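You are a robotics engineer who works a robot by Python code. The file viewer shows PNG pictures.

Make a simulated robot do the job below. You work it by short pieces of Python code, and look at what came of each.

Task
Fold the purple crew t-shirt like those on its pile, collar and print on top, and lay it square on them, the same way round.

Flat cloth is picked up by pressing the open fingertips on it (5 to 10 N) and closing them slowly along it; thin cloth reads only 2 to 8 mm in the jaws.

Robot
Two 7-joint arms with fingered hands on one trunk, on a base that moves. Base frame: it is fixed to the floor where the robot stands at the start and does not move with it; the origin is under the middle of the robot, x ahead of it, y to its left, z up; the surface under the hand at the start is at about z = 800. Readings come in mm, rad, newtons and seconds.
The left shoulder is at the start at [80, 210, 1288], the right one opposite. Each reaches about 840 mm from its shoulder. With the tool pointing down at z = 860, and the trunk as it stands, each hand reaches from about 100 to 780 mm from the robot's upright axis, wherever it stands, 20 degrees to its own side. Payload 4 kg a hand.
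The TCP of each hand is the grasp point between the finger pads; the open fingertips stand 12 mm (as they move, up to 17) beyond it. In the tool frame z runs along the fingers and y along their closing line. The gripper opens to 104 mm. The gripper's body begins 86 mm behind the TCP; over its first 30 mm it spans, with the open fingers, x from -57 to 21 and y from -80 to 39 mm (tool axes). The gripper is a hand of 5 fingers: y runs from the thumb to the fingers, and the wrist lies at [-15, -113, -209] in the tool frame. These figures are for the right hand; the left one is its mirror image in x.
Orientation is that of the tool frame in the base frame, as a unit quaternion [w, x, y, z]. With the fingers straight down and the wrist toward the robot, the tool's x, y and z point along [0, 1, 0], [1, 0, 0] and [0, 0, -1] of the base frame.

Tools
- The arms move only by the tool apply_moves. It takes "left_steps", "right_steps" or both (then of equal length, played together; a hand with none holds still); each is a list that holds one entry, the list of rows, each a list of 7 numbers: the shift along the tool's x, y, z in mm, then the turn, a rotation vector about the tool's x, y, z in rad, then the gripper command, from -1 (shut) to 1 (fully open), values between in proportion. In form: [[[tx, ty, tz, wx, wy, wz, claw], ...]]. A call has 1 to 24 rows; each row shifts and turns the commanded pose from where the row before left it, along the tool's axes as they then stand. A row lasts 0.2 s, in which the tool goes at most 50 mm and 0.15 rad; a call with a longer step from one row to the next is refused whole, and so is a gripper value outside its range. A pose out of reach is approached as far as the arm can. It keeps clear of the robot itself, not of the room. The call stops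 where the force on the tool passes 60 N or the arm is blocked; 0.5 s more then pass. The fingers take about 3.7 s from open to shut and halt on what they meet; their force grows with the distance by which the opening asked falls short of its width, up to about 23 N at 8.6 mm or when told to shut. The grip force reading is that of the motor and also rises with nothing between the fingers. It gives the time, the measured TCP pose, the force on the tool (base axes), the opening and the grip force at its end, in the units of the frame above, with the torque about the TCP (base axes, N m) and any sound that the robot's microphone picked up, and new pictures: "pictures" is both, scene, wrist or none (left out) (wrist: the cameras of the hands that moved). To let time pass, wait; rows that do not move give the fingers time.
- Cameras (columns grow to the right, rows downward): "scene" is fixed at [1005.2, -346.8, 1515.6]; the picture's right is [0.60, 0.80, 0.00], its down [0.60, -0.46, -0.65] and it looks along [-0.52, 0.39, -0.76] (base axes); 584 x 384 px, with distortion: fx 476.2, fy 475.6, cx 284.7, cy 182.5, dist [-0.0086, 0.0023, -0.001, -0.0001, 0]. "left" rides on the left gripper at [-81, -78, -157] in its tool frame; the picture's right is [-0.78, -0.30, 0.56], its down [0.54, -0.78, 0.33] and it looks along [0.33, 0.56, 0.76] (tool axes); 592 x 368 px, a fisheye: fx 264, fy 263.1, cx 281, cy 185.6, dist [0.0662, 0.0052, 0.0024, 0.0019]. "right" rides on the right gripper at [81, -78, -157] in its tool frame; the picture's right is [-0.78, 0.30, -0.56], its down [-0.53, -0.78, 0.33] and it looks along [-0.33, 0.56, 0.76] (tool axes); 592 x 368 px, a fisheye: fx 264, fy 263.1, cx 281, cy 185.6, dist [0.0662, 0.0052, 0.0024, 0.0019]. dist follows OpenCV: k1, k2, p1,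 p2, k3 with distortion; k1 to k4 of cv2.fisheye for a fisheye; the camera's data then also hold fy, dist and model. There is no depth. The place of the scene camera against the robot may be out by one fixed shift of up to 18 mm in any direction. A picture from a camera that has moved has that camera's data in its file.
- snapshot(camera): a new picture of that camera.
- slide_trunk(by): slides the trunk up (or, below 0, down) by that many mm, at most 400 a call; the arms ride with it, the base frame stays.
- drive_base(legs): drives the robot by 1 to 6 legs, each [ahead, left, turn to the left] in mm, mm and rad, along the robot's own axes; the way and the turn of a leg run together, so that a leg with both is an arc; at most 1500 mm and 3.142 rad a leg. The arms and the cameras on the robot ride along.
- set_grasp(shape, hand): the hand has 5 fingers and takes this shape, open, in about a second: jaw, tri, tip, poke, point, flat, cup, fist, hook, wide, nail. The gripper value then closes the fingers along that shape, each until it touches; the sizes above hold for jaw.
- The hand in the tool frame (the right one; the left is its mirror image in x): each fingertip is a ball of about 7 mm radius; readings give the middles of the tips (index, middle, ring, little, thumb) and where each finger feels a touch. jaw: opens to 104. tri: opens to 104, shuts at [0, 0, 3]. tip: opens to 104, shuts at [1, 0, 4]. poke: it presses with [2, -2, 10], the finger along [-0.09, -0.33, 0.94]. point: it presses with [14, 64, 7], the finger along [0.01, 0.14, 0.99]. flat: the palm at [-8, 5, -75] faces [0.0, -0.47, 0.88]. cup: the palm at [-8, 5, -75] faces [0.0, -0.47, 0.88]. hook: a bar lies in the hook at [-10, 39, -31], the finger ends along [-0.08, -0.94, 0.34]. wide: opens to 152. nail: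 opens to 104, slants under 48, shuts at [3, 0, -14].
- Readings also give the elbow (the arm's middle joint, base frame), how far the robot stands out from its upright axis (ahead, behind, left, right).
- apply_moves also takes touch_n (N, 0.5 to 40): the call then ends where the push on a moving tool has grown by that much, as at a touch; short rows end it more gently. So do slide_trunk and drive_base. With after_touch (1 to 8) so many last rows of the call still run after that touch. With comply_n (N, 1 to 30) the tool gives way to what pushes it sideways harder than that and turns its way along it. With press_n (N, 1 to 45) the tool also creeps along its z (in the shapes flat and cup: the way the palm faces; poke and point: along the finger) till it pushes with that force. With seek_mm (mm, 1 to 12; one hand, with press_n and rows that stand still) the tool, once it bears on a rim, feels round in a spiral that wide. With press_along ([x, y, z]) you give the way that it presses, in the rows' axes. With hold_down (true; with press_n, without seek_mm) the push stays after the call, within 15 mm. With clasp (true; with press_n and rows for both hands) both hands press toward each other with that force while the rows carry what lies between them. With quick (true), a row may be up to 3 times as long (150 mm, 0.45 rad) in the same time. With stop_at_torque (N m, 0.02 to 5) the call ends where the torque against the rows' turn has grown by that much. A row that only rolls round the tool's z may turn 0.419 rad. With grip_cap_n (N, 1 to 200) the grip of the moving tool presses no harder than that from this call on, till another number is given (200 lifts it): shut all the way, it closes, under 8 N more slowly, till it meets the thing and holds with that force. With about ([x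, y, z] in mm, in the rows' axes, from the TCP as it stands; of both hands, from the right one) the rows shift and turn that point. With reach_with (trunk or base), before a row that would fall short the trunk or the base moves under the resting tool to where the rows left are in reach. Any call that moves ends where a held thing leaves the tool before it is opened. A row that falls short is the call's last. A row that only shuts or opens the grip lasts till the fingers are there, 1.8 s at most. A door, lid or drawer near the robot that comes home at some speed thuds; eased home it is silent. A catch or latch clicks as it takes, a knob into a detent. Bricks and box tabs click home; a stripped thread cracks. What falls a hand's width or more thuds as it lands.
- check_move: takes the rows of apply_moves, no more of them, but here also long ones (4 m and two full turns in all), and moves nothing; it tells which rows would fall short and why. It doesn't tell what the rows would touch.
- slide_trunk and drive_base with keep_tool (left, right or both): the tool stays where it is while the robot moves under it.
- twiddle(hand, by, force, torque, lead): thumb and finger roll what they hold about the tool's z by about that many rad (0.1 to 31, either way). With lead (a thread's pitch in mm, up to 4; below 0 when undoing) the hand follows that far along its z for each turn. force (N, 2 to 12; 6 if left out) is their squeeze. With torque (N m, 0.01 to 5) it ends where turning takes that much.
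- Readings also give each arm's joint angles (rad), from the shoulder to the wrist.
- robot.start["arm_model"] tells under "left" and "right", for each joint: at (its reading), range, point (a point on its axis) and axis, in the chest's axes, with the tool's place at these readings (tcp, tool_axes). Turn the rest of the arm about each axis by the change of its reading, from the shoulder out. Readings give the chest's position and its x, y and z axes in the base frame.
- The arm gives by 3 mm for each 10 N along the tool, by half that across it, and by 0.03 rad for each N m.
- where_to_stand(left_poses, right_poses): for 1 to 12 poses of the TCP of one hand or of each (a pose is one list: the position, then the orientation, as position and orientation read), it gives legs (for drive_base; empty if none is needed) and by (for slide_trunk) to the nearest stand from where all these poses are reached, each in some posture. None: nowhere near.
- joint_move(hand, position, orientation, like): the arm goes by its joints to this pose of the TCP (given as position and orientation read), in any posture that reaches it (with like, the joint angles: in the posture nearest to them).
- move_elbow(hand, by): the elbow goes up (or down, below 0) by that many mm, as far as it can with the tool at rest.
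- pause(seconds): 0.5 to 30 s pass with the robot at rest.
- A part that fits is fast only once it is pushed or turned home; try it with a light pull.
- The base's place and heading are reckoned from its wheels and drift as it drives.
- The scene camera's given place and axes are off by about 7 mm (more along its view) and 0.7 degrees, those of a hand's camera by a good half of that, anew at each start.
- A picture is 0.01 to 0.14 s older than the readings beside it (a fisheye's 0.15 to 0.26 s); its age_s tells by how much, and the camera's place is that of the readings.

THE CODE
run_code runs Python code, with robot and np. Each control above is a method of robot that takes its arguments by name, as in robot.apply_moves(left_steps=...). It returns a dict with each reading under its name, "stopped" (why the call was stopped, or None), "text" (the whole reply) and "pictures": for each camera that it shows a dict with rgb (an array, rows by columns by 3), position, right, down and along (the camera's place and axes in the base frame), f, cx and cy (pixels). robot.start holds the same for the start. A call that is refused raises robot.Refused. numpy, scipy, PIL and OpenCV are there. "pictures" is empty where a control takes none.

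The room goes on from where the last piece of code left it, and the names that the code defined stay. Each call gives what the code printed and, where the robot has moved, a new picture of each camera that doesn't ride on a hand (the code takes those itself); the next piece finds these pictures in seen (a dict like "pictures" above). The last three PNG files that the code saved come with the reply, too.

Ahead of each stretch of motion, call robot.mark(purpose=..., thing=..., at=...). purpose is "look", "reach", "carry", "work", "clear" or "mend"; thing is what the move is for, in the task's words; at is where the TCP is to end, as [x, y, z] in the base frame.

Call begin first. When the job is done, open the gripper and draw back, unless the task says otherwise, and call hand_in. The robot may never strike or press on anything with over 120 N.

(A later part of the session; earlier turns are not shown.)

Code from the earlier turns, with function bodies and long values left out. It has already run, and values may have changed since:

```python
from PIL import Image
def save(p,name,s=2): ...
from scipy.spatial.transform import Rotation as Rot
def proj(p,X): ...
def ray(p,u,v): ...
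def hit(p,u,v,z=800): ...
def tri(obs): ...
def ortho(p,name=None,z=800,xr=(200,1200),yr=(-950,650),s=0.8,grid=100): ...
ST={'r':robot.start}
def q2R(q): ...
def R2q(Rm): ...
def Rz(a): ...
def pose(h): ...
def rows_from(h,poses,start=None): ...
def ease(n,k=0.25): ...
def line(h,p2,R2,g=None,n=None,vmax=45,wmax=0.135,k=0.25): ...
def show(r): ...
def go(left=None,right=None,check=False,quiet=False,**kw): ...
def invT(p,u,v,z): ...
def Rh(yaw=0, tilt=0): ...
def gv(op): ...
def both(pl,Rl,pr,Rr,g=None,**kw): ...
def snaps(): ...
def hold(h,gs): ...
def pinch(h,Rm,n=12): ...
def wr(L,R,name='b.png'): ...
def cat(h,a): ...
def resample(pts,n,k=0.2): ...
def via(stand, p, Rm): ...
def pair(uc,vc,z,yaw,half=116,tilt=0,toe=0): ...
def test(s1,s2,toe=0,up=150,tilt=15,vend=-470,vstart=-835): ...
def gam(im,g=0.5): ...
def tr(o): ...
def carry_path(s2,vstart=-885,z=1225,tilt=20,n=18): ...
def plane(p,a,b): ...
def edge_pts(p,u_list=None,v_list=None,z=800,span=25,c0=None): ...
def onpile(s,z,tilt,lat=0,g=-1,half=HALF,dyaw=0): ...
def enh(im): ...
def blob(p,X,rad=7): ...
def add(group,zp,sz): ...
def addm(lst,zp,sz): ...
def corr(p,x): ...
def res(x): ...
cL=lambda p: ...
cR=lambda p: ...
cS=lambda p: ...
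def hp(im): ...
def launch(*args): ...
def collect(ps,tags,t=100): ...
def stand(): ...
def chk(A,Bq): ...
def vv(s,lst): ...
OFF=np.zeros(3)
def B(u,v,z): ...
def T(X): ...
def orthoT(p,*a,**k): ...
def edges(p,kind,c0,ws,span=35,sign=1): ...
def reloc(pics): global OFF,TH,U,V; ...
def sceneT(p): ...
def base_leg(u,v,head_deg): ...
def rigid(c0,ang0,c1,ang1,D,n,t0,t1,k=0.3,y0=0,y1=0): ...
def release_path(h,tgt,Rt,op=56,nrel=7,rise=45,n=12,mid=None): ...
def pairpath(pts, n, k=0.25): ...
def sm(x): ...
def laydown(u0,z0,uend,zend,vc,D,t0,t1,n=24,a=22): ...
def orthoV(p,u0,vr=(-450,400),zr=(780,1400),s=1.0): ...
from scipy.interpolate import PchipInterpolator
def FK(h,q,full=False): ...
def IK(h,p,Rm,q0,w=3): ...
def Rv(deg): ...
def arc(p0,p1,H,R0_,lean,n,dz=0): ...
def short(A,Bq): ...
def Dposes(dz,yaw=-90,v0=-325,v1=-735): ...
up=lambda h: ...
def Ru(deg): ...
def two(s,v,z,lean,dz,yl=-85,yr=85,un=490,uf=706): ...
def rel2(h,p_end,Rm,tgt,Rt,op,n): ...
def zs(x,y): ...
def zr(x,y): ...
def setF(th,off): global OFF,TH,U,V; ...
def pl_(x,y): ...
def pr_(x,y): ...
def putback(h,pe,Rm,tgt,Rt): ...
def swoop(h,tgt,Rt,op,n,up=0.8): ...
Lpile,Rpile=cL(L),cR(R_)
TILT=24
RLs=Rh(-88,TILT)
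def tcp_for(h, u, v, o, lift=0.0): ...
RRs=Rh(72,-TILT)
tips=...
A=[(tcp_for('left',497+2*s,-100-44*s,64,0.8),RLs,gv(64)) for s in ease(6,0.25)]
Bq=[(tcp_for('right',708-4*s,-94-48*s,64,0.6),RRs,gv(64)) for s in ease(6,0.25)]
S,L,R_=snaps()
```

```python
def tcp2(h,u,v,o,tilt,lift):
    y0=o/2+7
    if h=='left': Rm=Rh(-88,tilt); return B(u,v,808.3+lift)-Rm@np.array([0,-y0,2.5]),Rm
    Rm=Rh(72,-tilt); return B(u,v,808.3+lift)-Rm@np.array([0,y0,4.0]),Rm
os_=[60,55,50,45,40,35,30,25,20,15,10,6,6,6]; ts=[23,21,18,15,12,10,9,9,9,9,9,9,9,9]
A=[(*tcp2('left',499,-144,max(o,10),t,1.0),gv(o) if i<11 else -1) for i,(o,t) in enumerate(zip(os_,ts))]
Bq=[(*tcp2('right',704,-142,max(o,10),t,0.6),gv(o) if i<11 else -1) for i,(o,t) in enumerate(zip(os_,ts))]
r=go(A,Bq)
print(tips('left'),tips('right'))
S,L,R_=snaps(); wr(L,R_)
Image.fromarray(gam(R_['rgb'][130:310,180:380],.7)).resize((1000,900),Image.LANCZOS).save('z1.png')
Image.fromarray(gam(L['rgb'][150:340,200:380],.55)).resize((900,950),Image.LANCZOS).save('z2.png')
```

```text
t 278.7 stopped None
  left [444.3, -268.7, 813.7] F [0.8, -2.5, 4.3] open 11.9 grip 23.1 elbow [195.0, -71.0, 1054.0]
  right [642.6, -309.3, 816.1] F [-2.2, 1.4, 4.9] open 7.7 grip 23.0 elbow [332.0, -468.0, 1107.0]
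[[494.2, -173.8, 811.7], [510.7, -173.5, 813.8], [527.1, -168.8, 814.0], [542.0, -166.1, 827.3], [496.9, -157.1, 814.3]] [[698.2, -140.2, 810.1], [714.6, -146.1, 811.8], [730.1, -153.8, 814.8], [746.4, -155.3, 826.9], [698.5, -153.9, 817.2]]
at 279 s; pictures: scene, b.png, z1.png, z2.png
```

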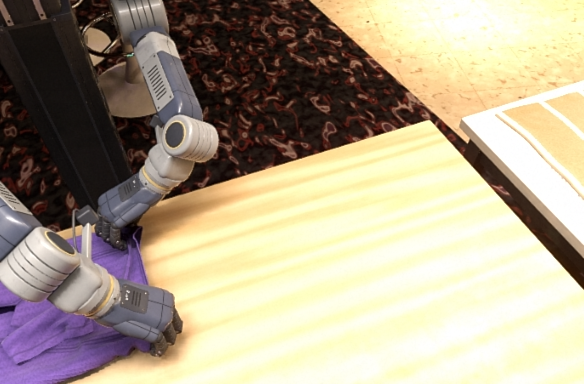

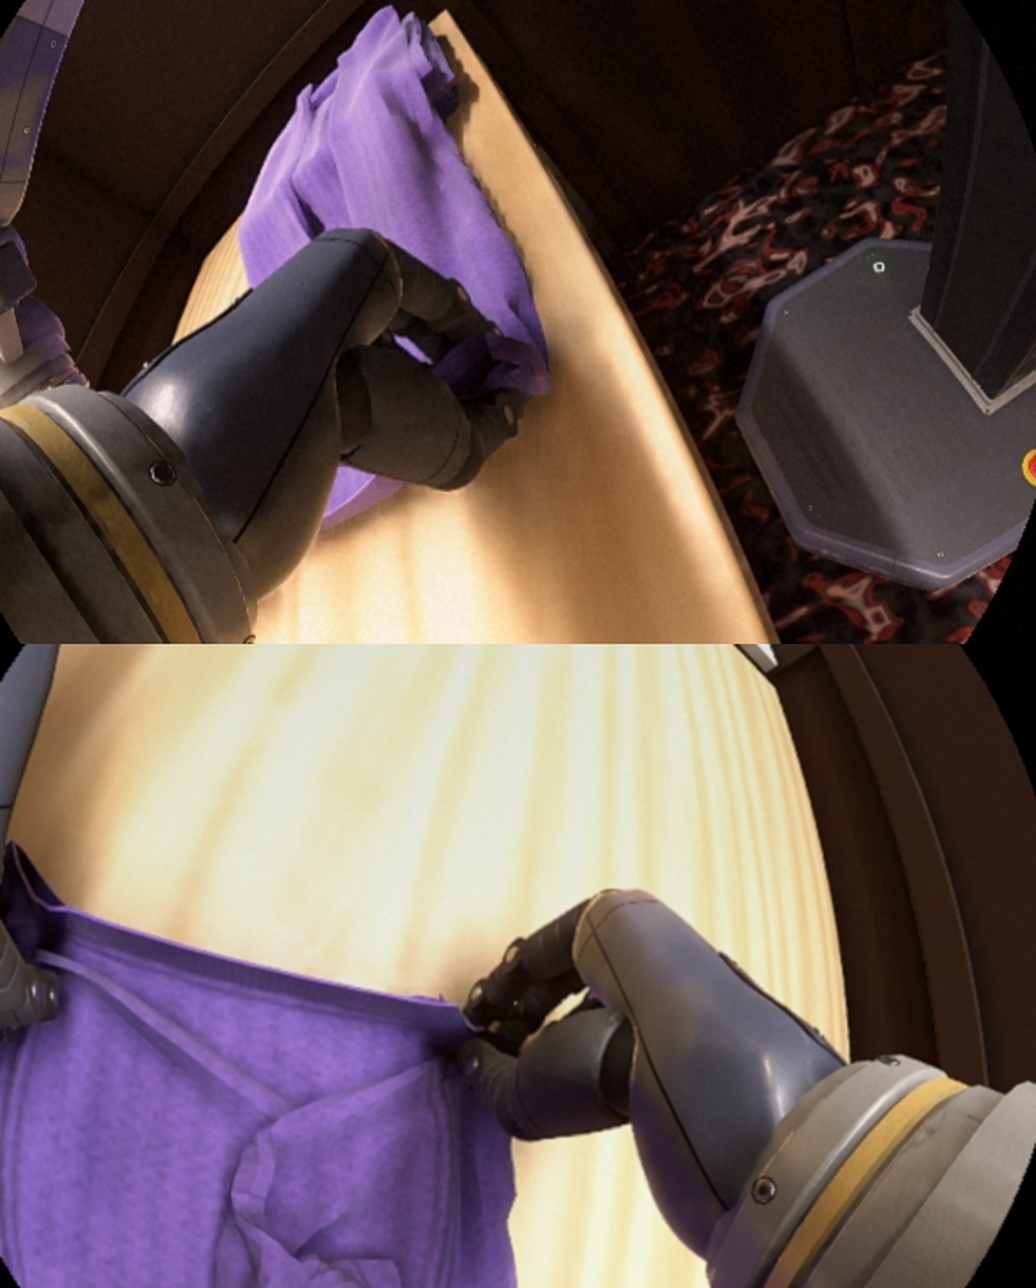

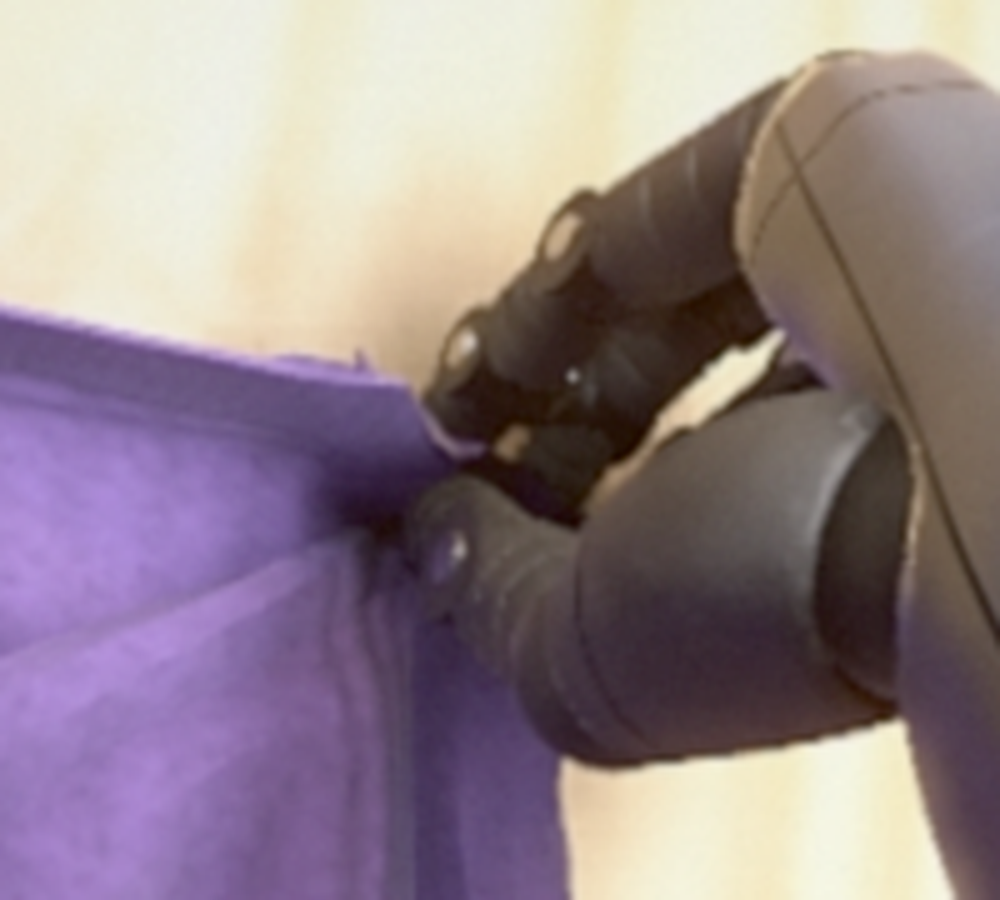

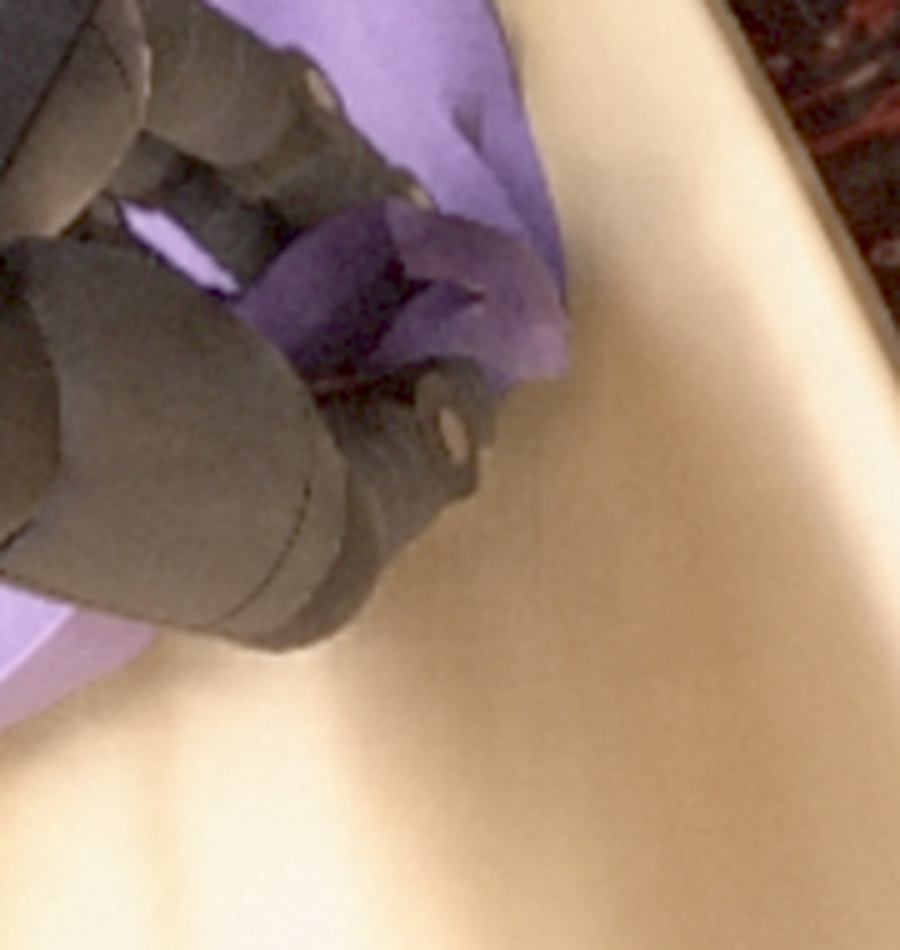

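```python
for px in [(720,348),(850,262),(1025,150)]: print('wall foot',np.round(T(hit(Lpile,px[0]/1.75,px[1]/1.75,0))))
pl=T(pose('left')[0]); pr=T(pose('right')[0]); print(pl,pr)
wl=np.array([pl,(498,-170,830),(499,-195,870),(501,-240,925),(503,-290,970),(505,-335,998)],float)
wr_=np.array([pr,(705,-153,832),(705,-180,872),(706,-226,926),(708,-277,970),(710,-323,998)],float)
tt=np.r_[0,np.cumsum(np.linalg.norm(np.diff(wl,axis=0),axis=1))]; fs=ease(12,0.3)
W=PchipInterpolator(tt,np.c_[wl,wr_])(fs*tt[-1])
A=[(B(*w[:3]),Rh(-88,9-17*f),-1) for w,f in zip(W,fs)]; Bq=[(B(*w[3:]),Rh(72+6*f,-9+14*f),-1) for w,f in zip(W,fs)]
if chk(A,Bq):
    robot.mark(purpose='work',thing='purple crew t-shirt',at=list(map(float,B(510,-750,895))))
    r=go(A,Bq)
    S,L,R_=snaps(); wr(L,R_); save(S,'s.png')
```

```text
wall foot [ 408. -971.    0.]
wall foot [  10. -985.    0.]
wall foot [-595. -964.    0.]
[ 498.81917258 -158.89241059  813.7       ] [ 701.15539133 -153.29736078  816.1       ]
every row is in reach
t 282.5 stopped None
  left [411.5, -440.7, 995.0] F [-0.7, -0.2, -1.0] open 5.9 grip 22.6 elbow [346.0, -117.0, 1068.0]
  right [613.5, -475.5, 996.7] F [0.3, 3.9, -0.4] open 5.2 grip 22.6 elbow [294.0, -539.0, 1089.0]
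at 283 s; pictures: scene, b.png, s.png
```

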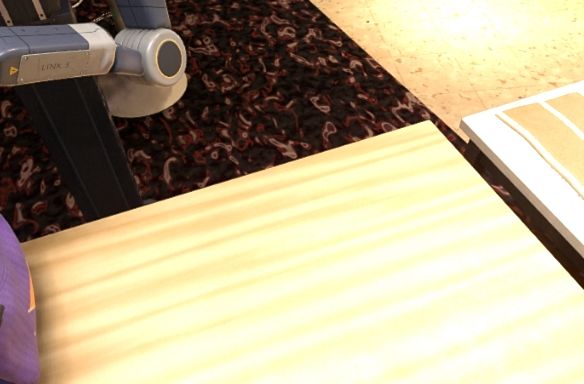

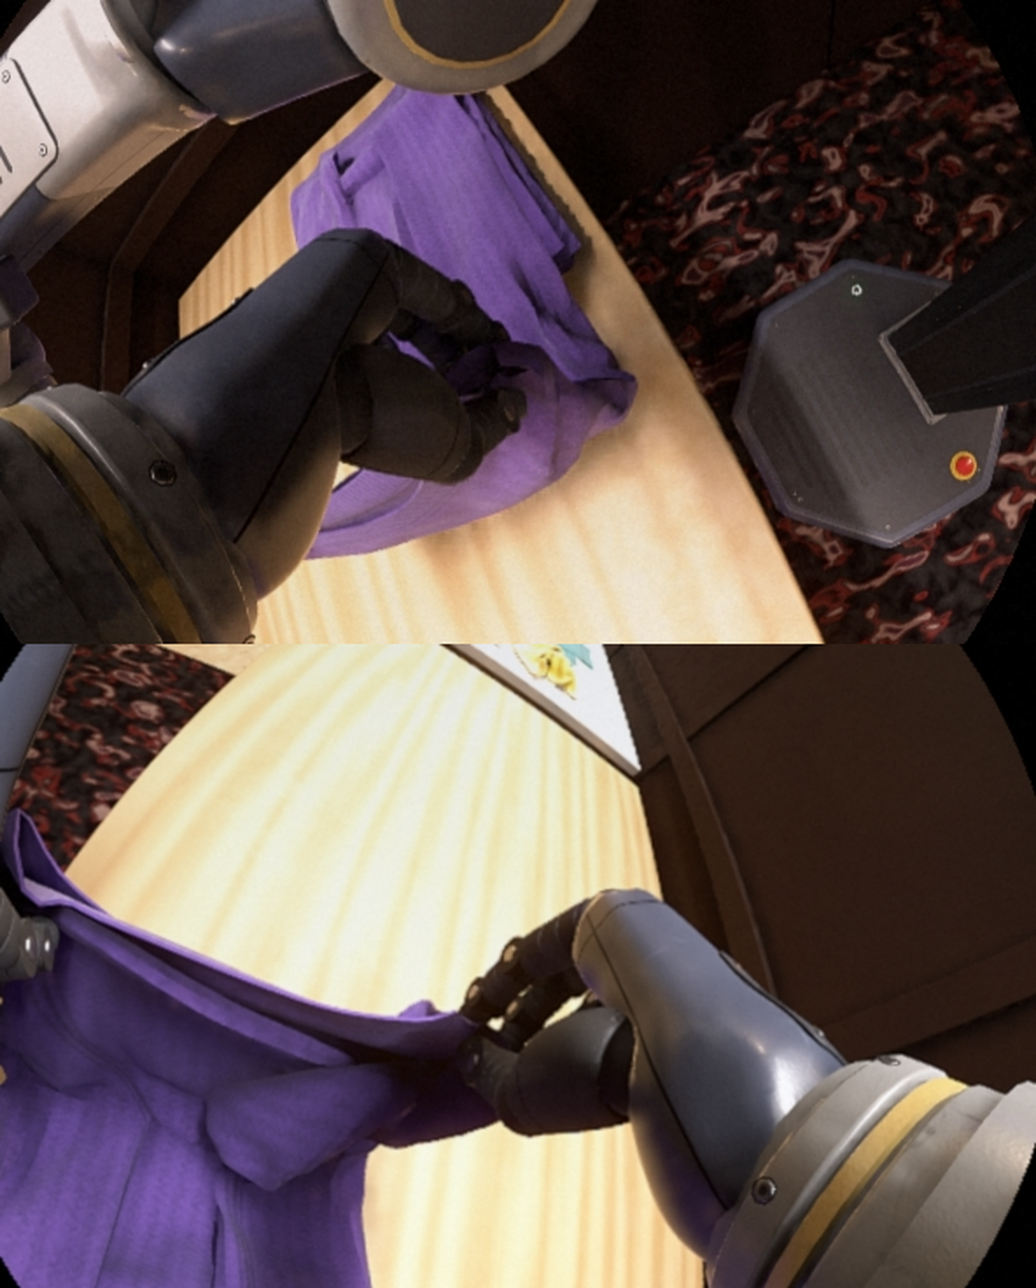

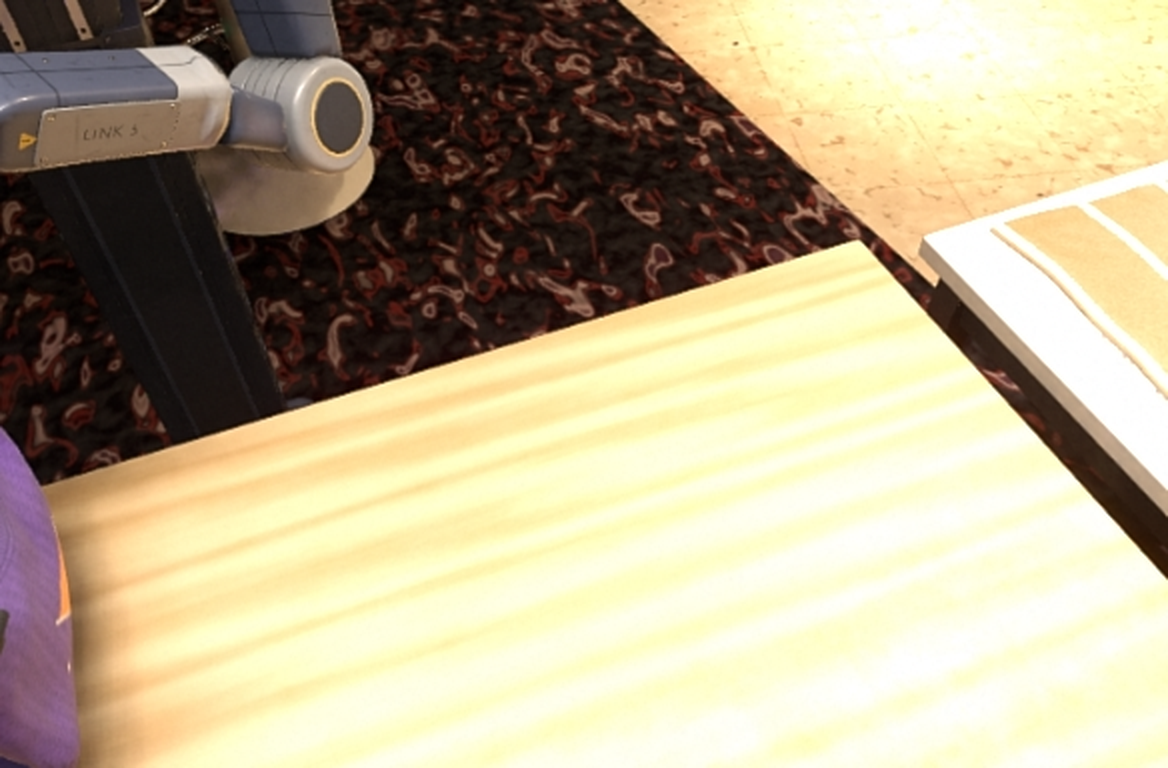

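```python
sF=(188,-500,0)
def tcp3(h,u,v,z,o,tilt,yaw):
    y0=o/2+7
    if h=='left': Rm=Rh(yaw,tilt); return B(u,v,z)-Rm@np.array([0,-y0,2.5]),Rm
    Rm=Rh(yaw,-tilt); return B(u,v,z)-Rm@np.array([0,y0,4.0]),Rm
seq=[(-680,945,8,0),(-738,890,8,9),(-738,878,60,24),(-785,880,60,24),(-785,960,60,20),(-650,1020,60,5)]
A=[(*via(sF,*tcp3('left',514,v-6,z,o,t,-88)),0) for v,z,o,t in seq]; Bq=[(*via(sF,*tcp3('right',720,v+6,z,o,t,72)),0) for v,z,o,t in seq]
print(short(A,Bq))
leg=base_leg(*sF); print(leg)
r=robot.drive_base(legs=[leg]); ST['r']=r; show(r); print(stand(),r['stands out'])
print(T(pose('left')[0]),T(pose('right')[0]))
S,L,R_=snaps(); wr(L,R_)
kw=dict(z=858,ur=(420,800),vr=(-900,-300),s=1.6,grid=50)
a=orthoT(cL(L),None,**kw); a0=orthoT(Lpile,None,**kw)
Image.fromarray(np.vstack([gam(a0,.8),gam(a,.8)])).save('o1.png')
```

```text
every row is in reach
[1.1649526447924294, -275.41066604893416, -0.005594546505420128]
t 284.8 stopped None
  left [350.0, -706.1, 995.3] F [0.0, -0.2, -1.7] open 5.9 grip 23.3 elbow [284.0, -384.0, 1068.0]
  right [551.9, -741.2, 996.6] F [0.2, 3.3, -0.9] open 5.2 grip 22.6 elbow [231.0, -806.0, 1089.0]
(np.float64(184.0), np.float64(-498.0), np.float64(0.3)) [590.0, 270.0, 290.0, 280.0]
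[ 506.53840792 -606.2755388   995.3       ] [ 711.12845316 -594.50551804  996.6       ]
at 285 s; pictures: scene, b.png, o1.png
```

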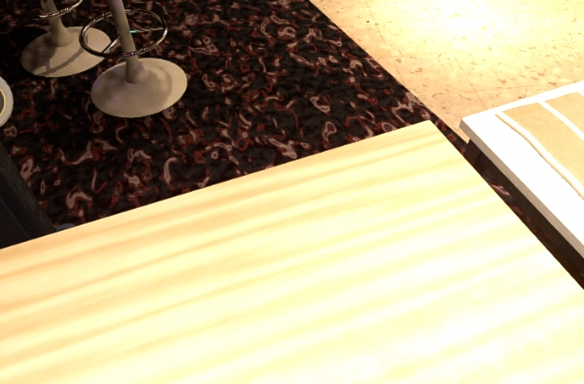

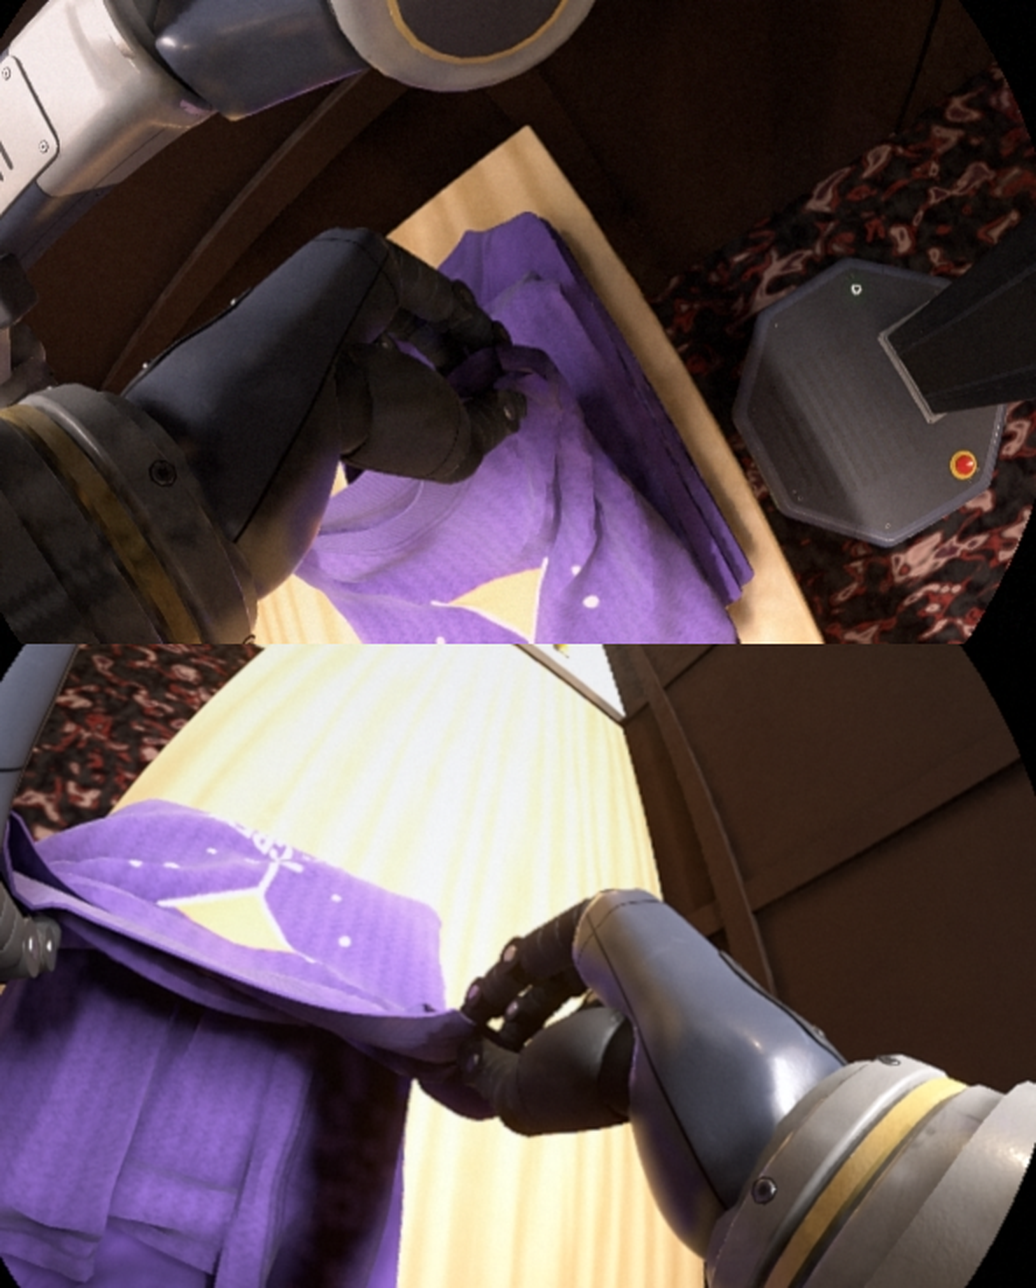

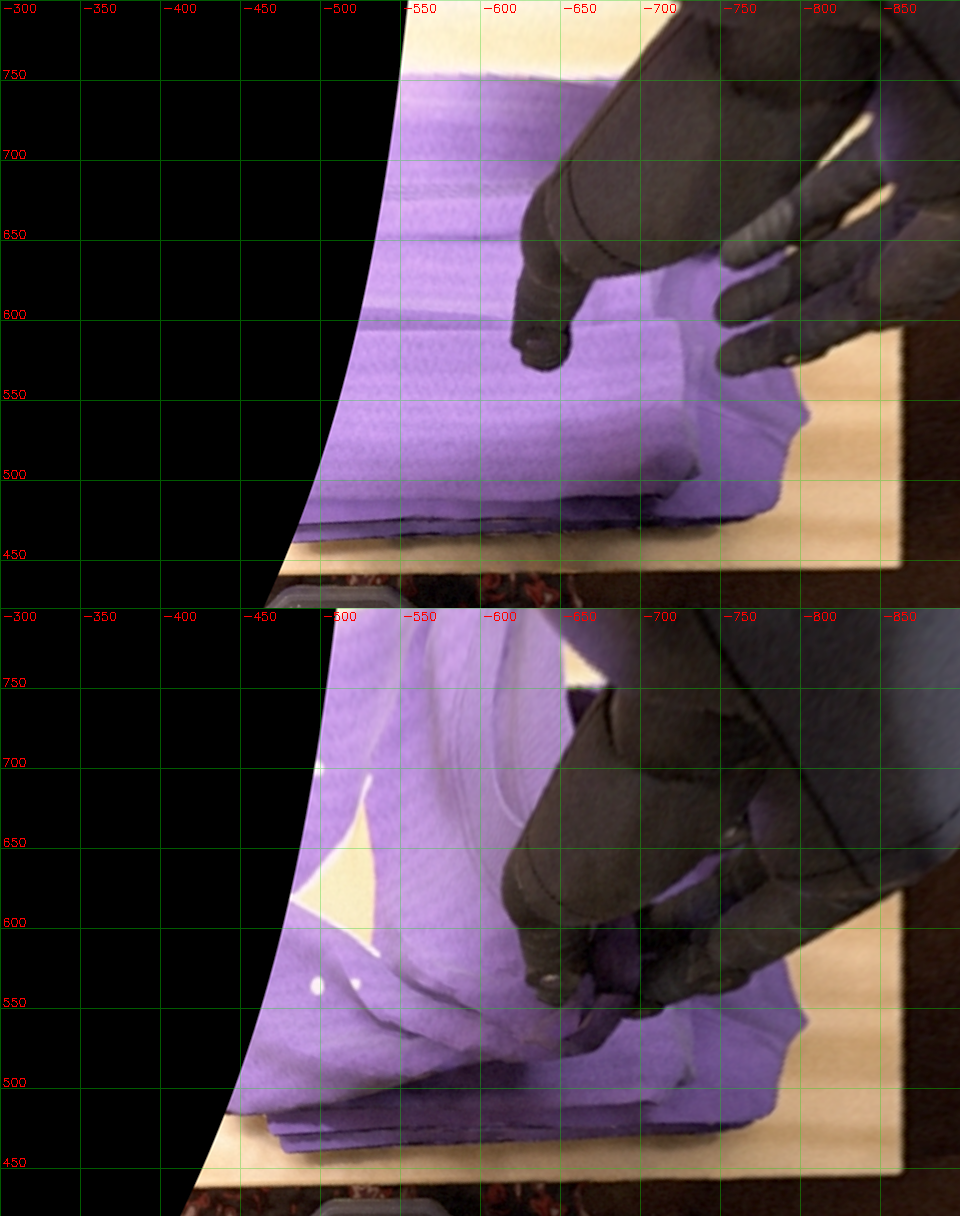

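```python
pl=T(pose('left')[0]); pr=T(pose('right')[0])
wl=np.array([pl,(509,-660,975),(511,-710,935),(512,-742,900)],float)
wr_=np.array([pr,(714,-649,975),(716,-699,935),(717,-731,900)],float)
tt=np.r_[0,np.cumsum(np.linalg.norm(np.diff(wl,axis=0),axis=1))]; fs=ease(9,0.3)
W=PchipInterpolator(tt,np.c_[wl,wr_])(fs*tt[-1])
A=[(B(*w[:3]),Rh(-88,-8+8*f),-1) for w,f in zip(W,fs)]; Bq=[(B(*w[3:]),Rh(78-6*f,5-10*f),-1) for w,f in zip(W,fs)]
if chk(A,Bq):
    r=go(A,Bq); print(r['stands out'])
    S,L,R_=snaps(); wr(L,R_)
    kw=dict(z=880,ur=(420,800),vr=(-900,-350),s=1.7,grid=50)
    a=orthoT(cL(L),None,**kw); b=orthoT(cR(R_),None,**kw)
    Image.fromarray(np.vstack([gam(a,.8),b])).save('o1.png')
```

```text
every row is in reach
t 287.7 stopped None
  left [323.3, -842.3, 899.0] F [1.6, -0.6, -0.4] open 5.9 grip 22.3 elbow [295.0, -439.0, 1086.0]
  right [525.2, -877.7, 899.8] F [-1.0, 4.3, 1.1] open 5.2 grip 23.3 elbow [217.0, -835.0, 1089.0]
[600.0, 270.0, 300.0, 390.0]
at 288 s; pictures: scene, b.png, o1.png
```

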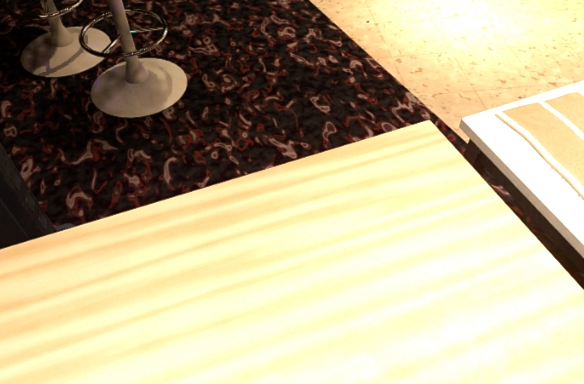

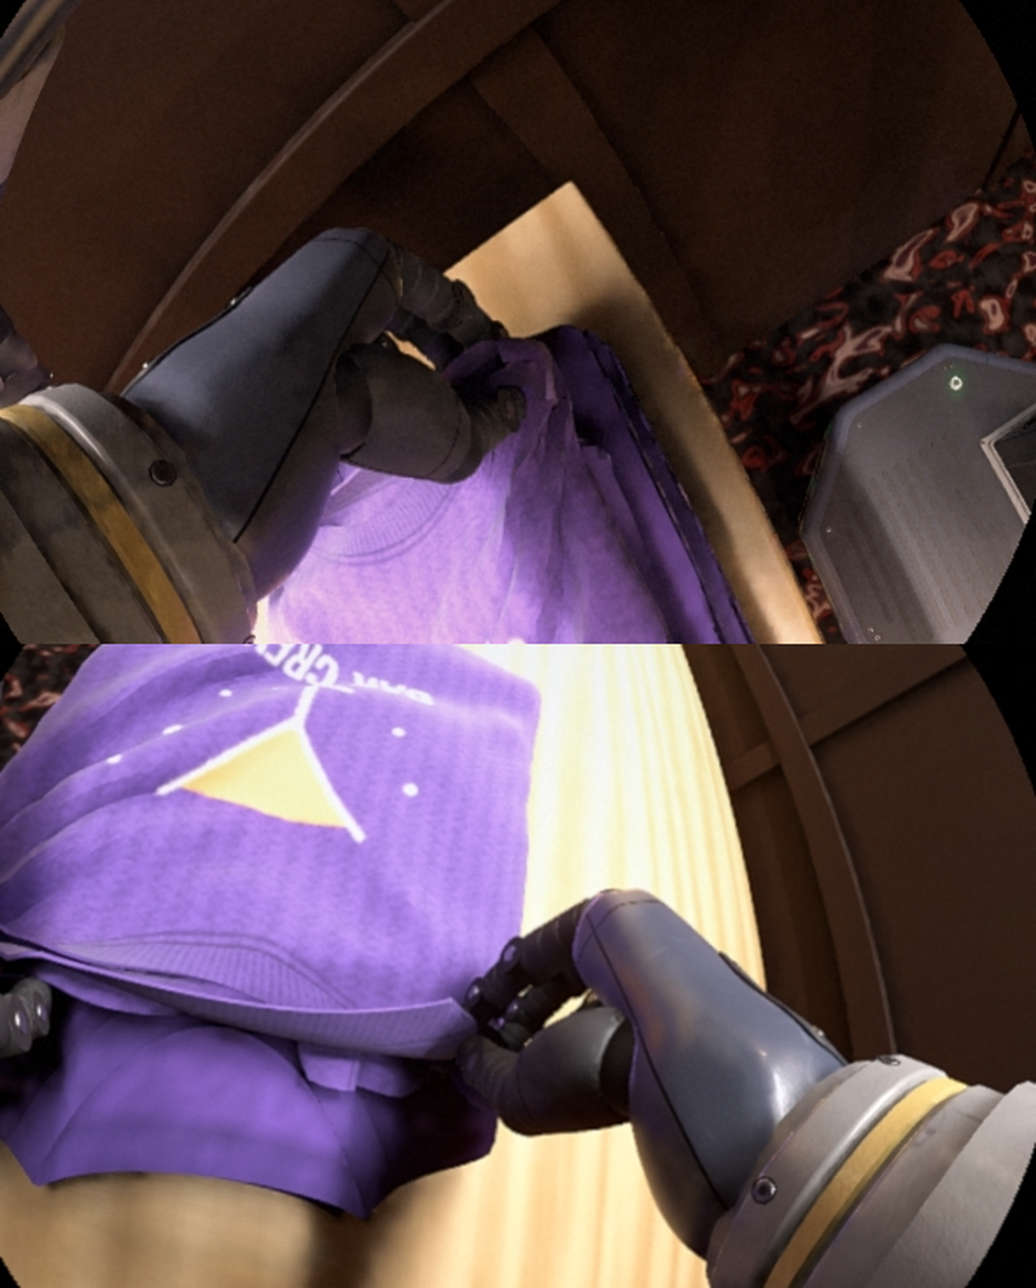

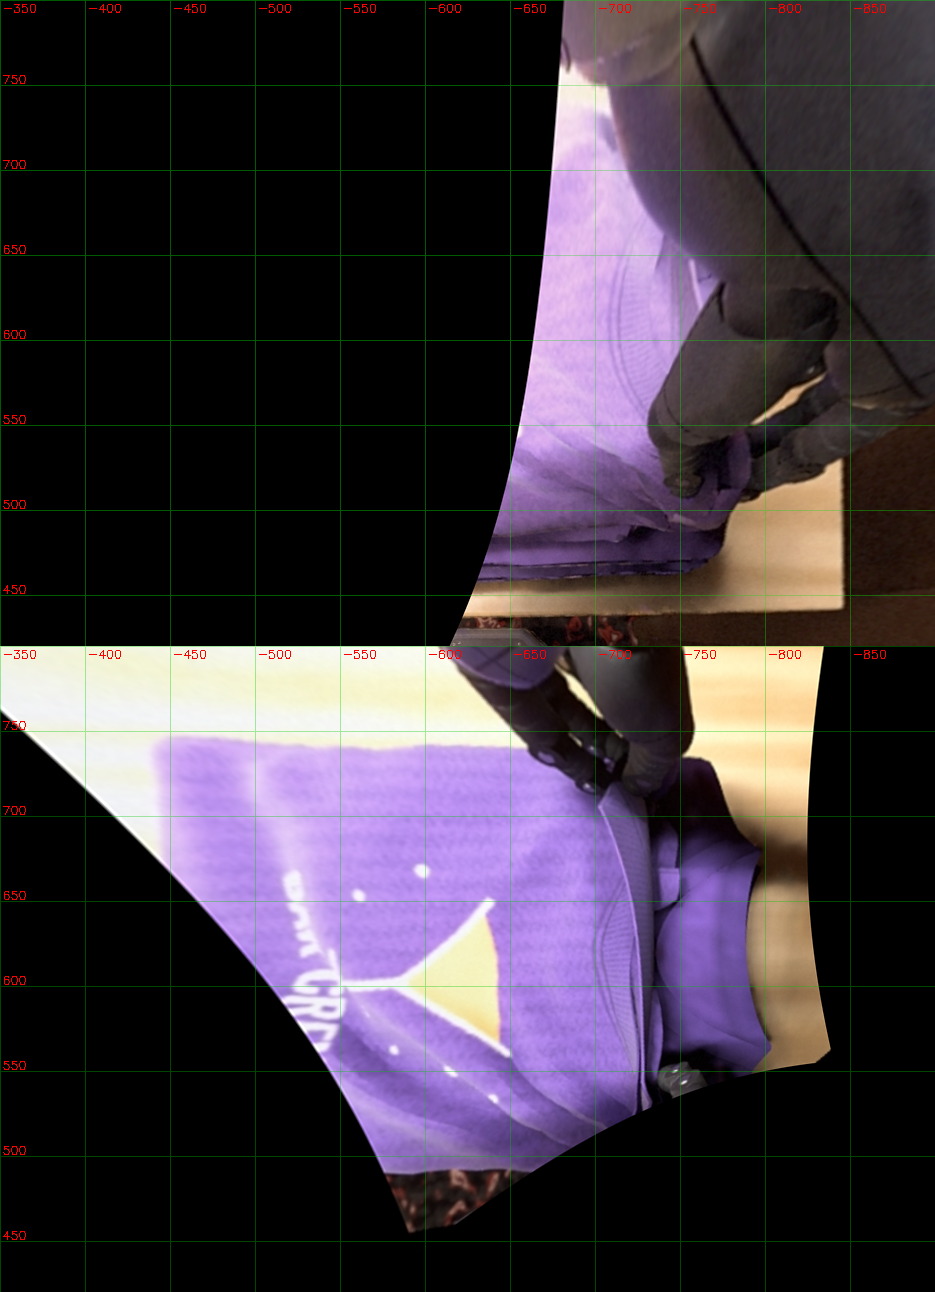

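```python
print(tips('left'),tips('right'))
def tipc(h):
    t=np.array(tips(h)); return t[4] if h=='left' else (t[0]+t[1])/2
# rows: v of rear tip (left,right), z, opening, tilt
rows=[(-736,-725,894,8,2,-1),(-741,-733,886,8,5,-1),(-742,-738,880,8,8,-1),
      (-742,-738,879,16,10,0),(-742,-738,879,22,12,0),(-742,-738,879,28,15,0),(-743,-739,879,34,18,0),(-744,-740,879,40,20,0),(-746,-742,879,46,22,0),(-749,-745,879,52,24,0),(-752,-748,879,56,24,0)]
A=[(*tcp3('left',512,vl,z,o,t,-88),g if g else gv(o)) for vl,vr,z,o,t,g in rows]
Bq=[(*tcp3('right',720,vr,z,o,max(t,5),72),g if g else gv(o)) for vl,vr,z,o,t,g in rows]
print([np.round(T(a[0])) for a in A[:3]],[np.round(T(a[0])) for a in Bq[:3]])
if chk(A,Bq):
    r=go(A,Bq); print(r['stands out']); print(tips('left'),tips('right'))
    S,L,R_=snaps(); wr(L,R_)
    Image.fromarray(gam(L['rgb'][130:368,150:420],.55)).resize((1080,952),Image.LANCZOS).save('z1.png')
```

```text
[[505.3, -759.4, 893.3], [522.6, -757.1, 894.1], [538.5, -749.2, 897.7], [553.6, -751.8, 910.7], [508.4, -743.7, 899.0]] [[711.8, -719.9, 894.6], [729.8, -726.6, 896.0], [744.5, -735.8, 898.7], [759.5, -737.3, 911.5], [714.8, -732.4, 899.7]]
[array([ 512., -747.,  897.]), array([ 512., -752.,  889.]), array([ 512., -753.,  884.])] [array([ 717., -735.,  899.]), array([ 717., -743.,  891.]), array([ 717., -748.,  885.])]
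every row is in reach
t 290.4 stopped None
  left [316.8, -879.3, 895.7] F [0.1, -1.4, -0.3] open 55.3 grip 0.1 elbow [272.0, -412.0, 1069.0]
  right [510.5, -918.9, 896.8] F [-2.6, 1.6, 0.9] open 60.5 grip 0.1 elbow [230.0, -843.0, 1098.0]
[600.0, 270.0, 300.0, 350.0]
[[508.9, -816.6, 906.1], [525.9, -815.4, 906.4], [541.8, -814.2, 910.6], [558.1, -810.5, 921.8], [512.8, -751.3, 877.9]] [[716.5, -742.2, 876.6], [731.9, -747.0, 876.6], [747.4, -755.5, 882.5], [763.4, -752.3, 892.9], [701.3, -808.7, 907.7]]
at 291 s; pictures: scene, b.png, z1.png
```

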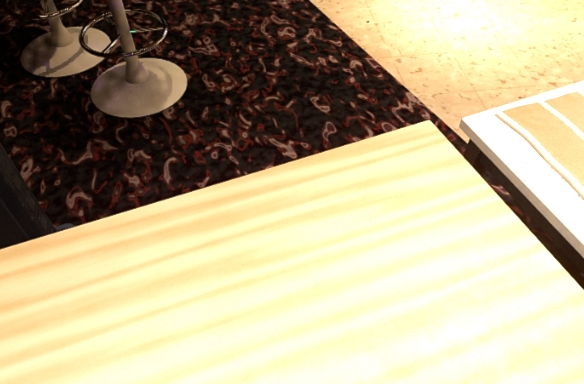

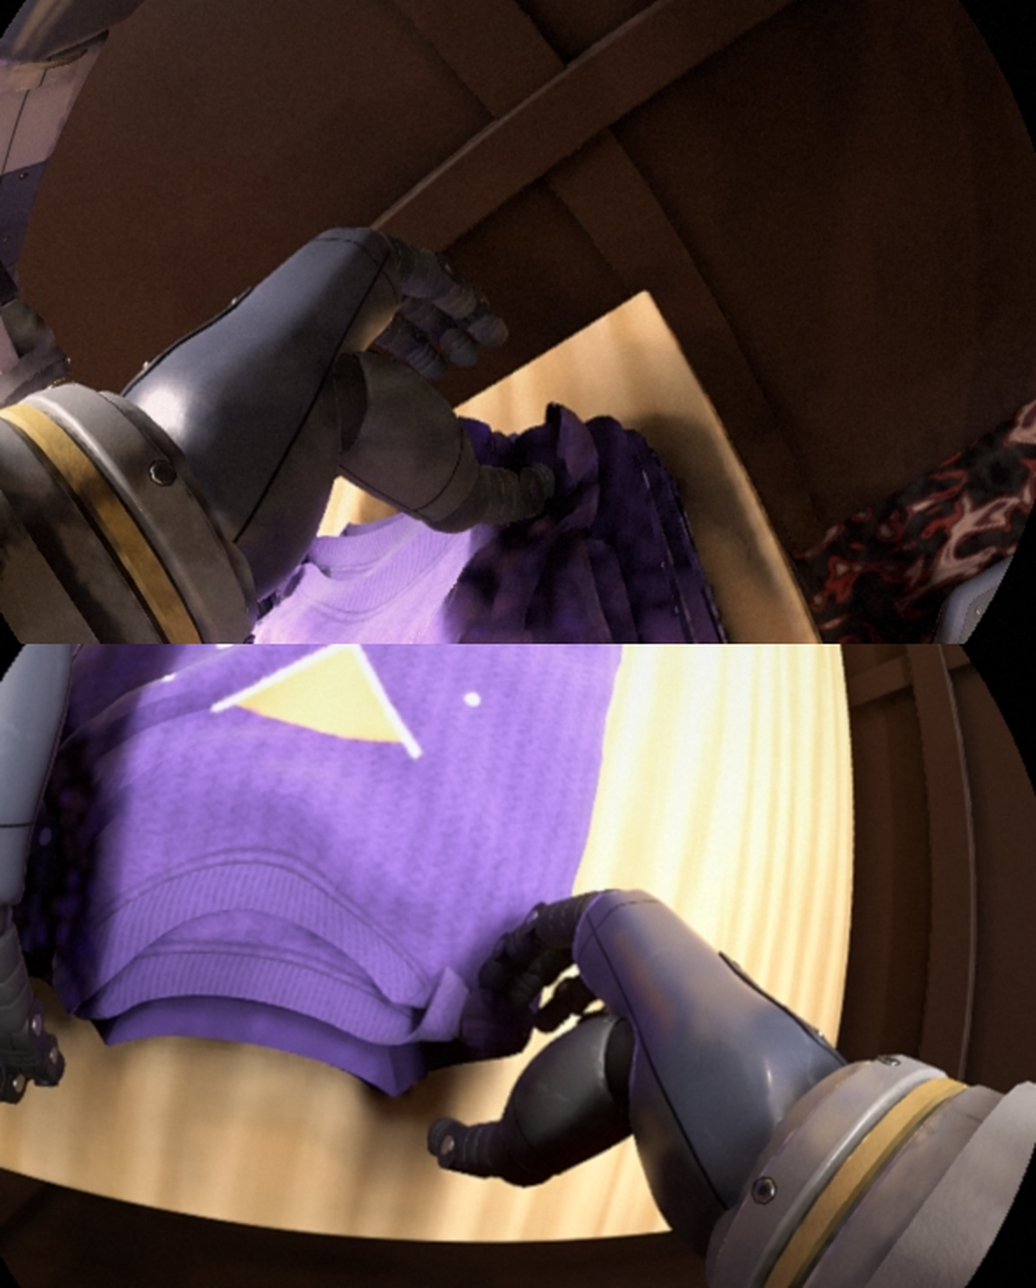

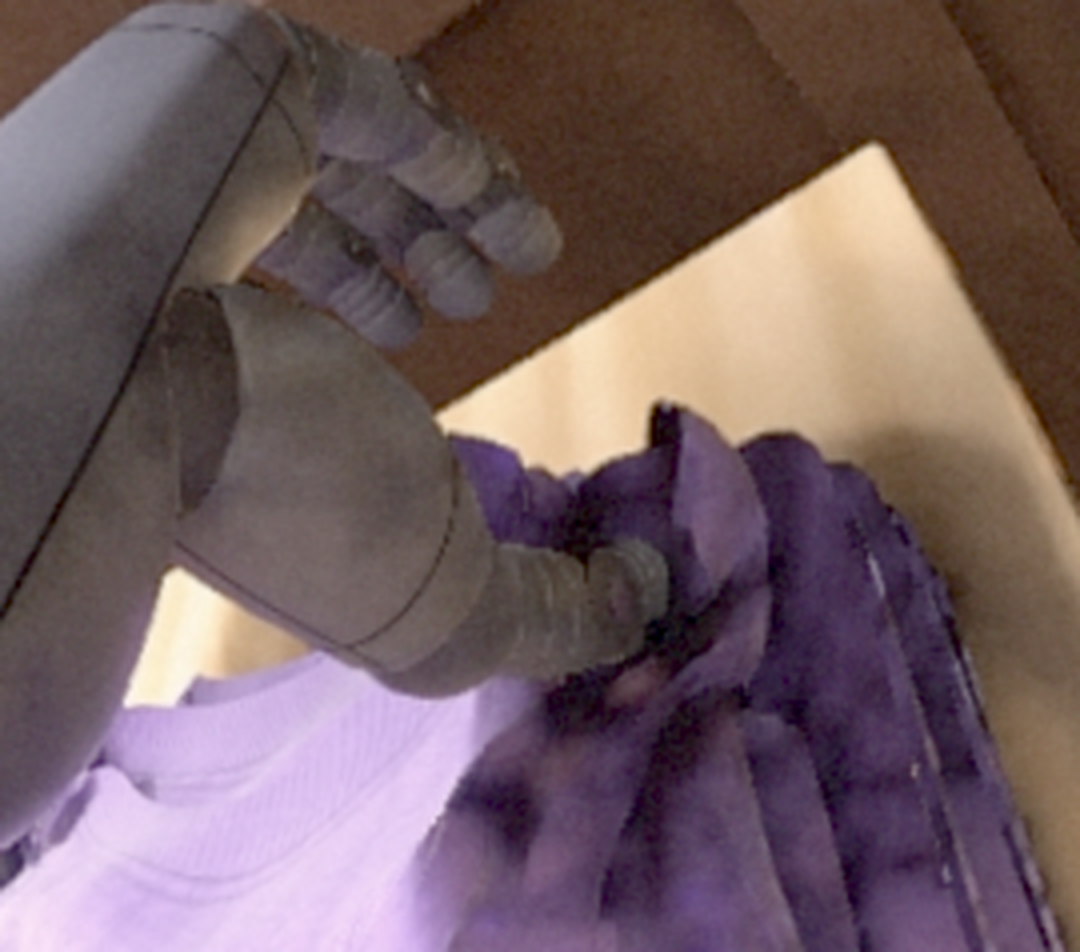

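```python
rowsL=[(510,-757,879),(507,-767,878),(504,-778,878),(501,-789,880),(500,-797,888),(500,-800,905),(501,-797,935)]
rowsR=[(718,-749,880),(712,-757,879),(707,-768,878),(703,-781,879),(701,-792,887),(701,-796,905),(702,-793,935)]
A=[(*tcp3('left',u,v,z,56,24,-88),gv(56)) for u,v,z in rowsL]
Bq=[(*tcp3('right',u,v,z,56,24,72),gv(56)) for u,v,z in rowsR]
def ext(P,tgt,Rt,n):
    p,Rm,g=P[-1]; w=Rot.from_matrix(Rm.T@Rt).as_rotvec(); c=p+np.array([0,0,(tgt[2]-p[2])*0.7])
    t=np.linspace(0,1,60)[:,None]; bez=(1-t)**2*p+2*t*(1-t)*c+t**2*tgt
    d=np.r_[0,np.cumsum(np.linalg.norm(np.diff(bez,axis=0),axis=1))]
    tt=(np.arange(n)+0.5)/n; v=np.minimum(1,(1-tt)/0.35); s=np.cumsum(v)/v.sum()
    return P+[(np.array([np.interp(f*d[-1],d,bez[:,i]) for i in range(3)]),Rm@Rot.from_rotvec(w*f).as_matrix(),gv(70)) for f in s]
A=ext(A,B(470,-640,1050),Rh(-80,0),8); Bq=ext(Bq,B(715,-660,1075),Rh(72,-15),8)
print(max(np.linalg.norm(a[0]-b[0]) for a,b in zip(A[1:],A[:-1])))
if chk(A,Bq):
    robot.mark(purpose='clear',thing='purple crew t-shirt',at=list(map(float,A[-1][0])))
    r=go(A,Bq); print(r['stands out'])
    S,L,R_=snaps(); wr(L,R_)
    kw=dict(z=875,ur=(420,800),vr=(-900,-350),s=1.7,grid=50)
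    a=orthoT(cL(L),None,**kw); b=orthoT(cR(R_),None,**kw)
    Image.fromarray(np.vstack([gam(a,.8),gam(b,.9)])).save('o1.png')
```

```text
34.639350120820964
left hand would fall short: row 9 (row 9: the arm would meet the other arm; short by 30.0 mm and 0.052 rad; another posture of the arm reaches the last pose; with reach_with the robot looks
at 291 s; pictures: scene
```

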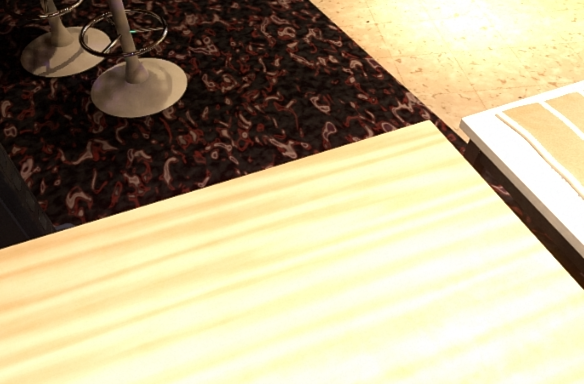

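```python
rowsL=[(510,-757,879),(507,-767,878),(504,-778,878),(501,-789,880),(500,-797,888),(500,-798,905),(501,-785,928)]
A=[(*tcp3('left',u,v,z,56,24,-88),gv(56)) for u,v,z in rowsL]
Bq=[(*tcp3('right',u,v,z,56,24,72),gv(56)) for u,v,z in rowsR]
def ext(P,tgt,Rt,n,c):
    p,Rm,g=P[-1]; w=Rot.from_matrix(Rm.T@Rt).as_rotvec(); c=p+(B(*c)-OFF)
    t=np.linspace(0,1,60)[:,None]; bez=(1-t)**2*p+2*t*(1-t)*c+t**2*tgt
    d=np.r_[0,np.cumsum(np.linalg.norm(np.diff(bez,axis=0),axis=1))]
    tt=(np.arange(n)+0.5)/n; v=np.minimum(1,(1-tt)/0.35); s=np.cumsum(v)/v.sum()
    return P+[(np.array([np.interp(f*d[-1],d,bez[:,i]) for i in range(3)]),Rm@Rot.from_rotvec(w*f).as_matrix(),gv(70)) for f in s]
A=ext(A,B(490,-470,1040),Rh(-70,0),11,(0,90,40)); Bq=ext(Bq,B(735,-660,1075),Rh(72,-15),11,(0,10,80))
print(max(np.linalg.norm(a[0]-b[0]) for a,b in zip(A[1:],A[:-1])))
if chk(A,Bq):
    robot.mark(purpose='clear',thing='purple crew t-shirt',at=list(map(float,A[-1][0])))
    r=go(A,Bq); print(r['stands out'])
    S,L,R_=snaps(); wr(L,R_)
    kw=dict(z=875,ur=(420,800),vr=(-900,-350),s=1.7,grid=50)
    a=orthoT(cL(L),None,**kw); b=orthoT(cR(R_),None,**kw)
    Image.fromarray(np.vstack([gam(a,.8),gam(b,.9)])).save('o1.png')
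```

```text
39.6073012785298
every row is in reach
t 295.1 stopped None
  left [366.0, -569.1, 1039.5] F [0.1, 0.1, 0.0] open 68.9 grip 0.1 elbow [171.0, -332.0, 1048.9]
  right [560.6, -809.6, 1075.1] F [-1.0, 2.5, -0.5] open 70.7 grip 0.0 elbow [293.0, -827.0, 1139.0]
[620.0, 270.0, 280.0, 290.0]
at 295 s; pictures: scene, b.png, o1.png
```

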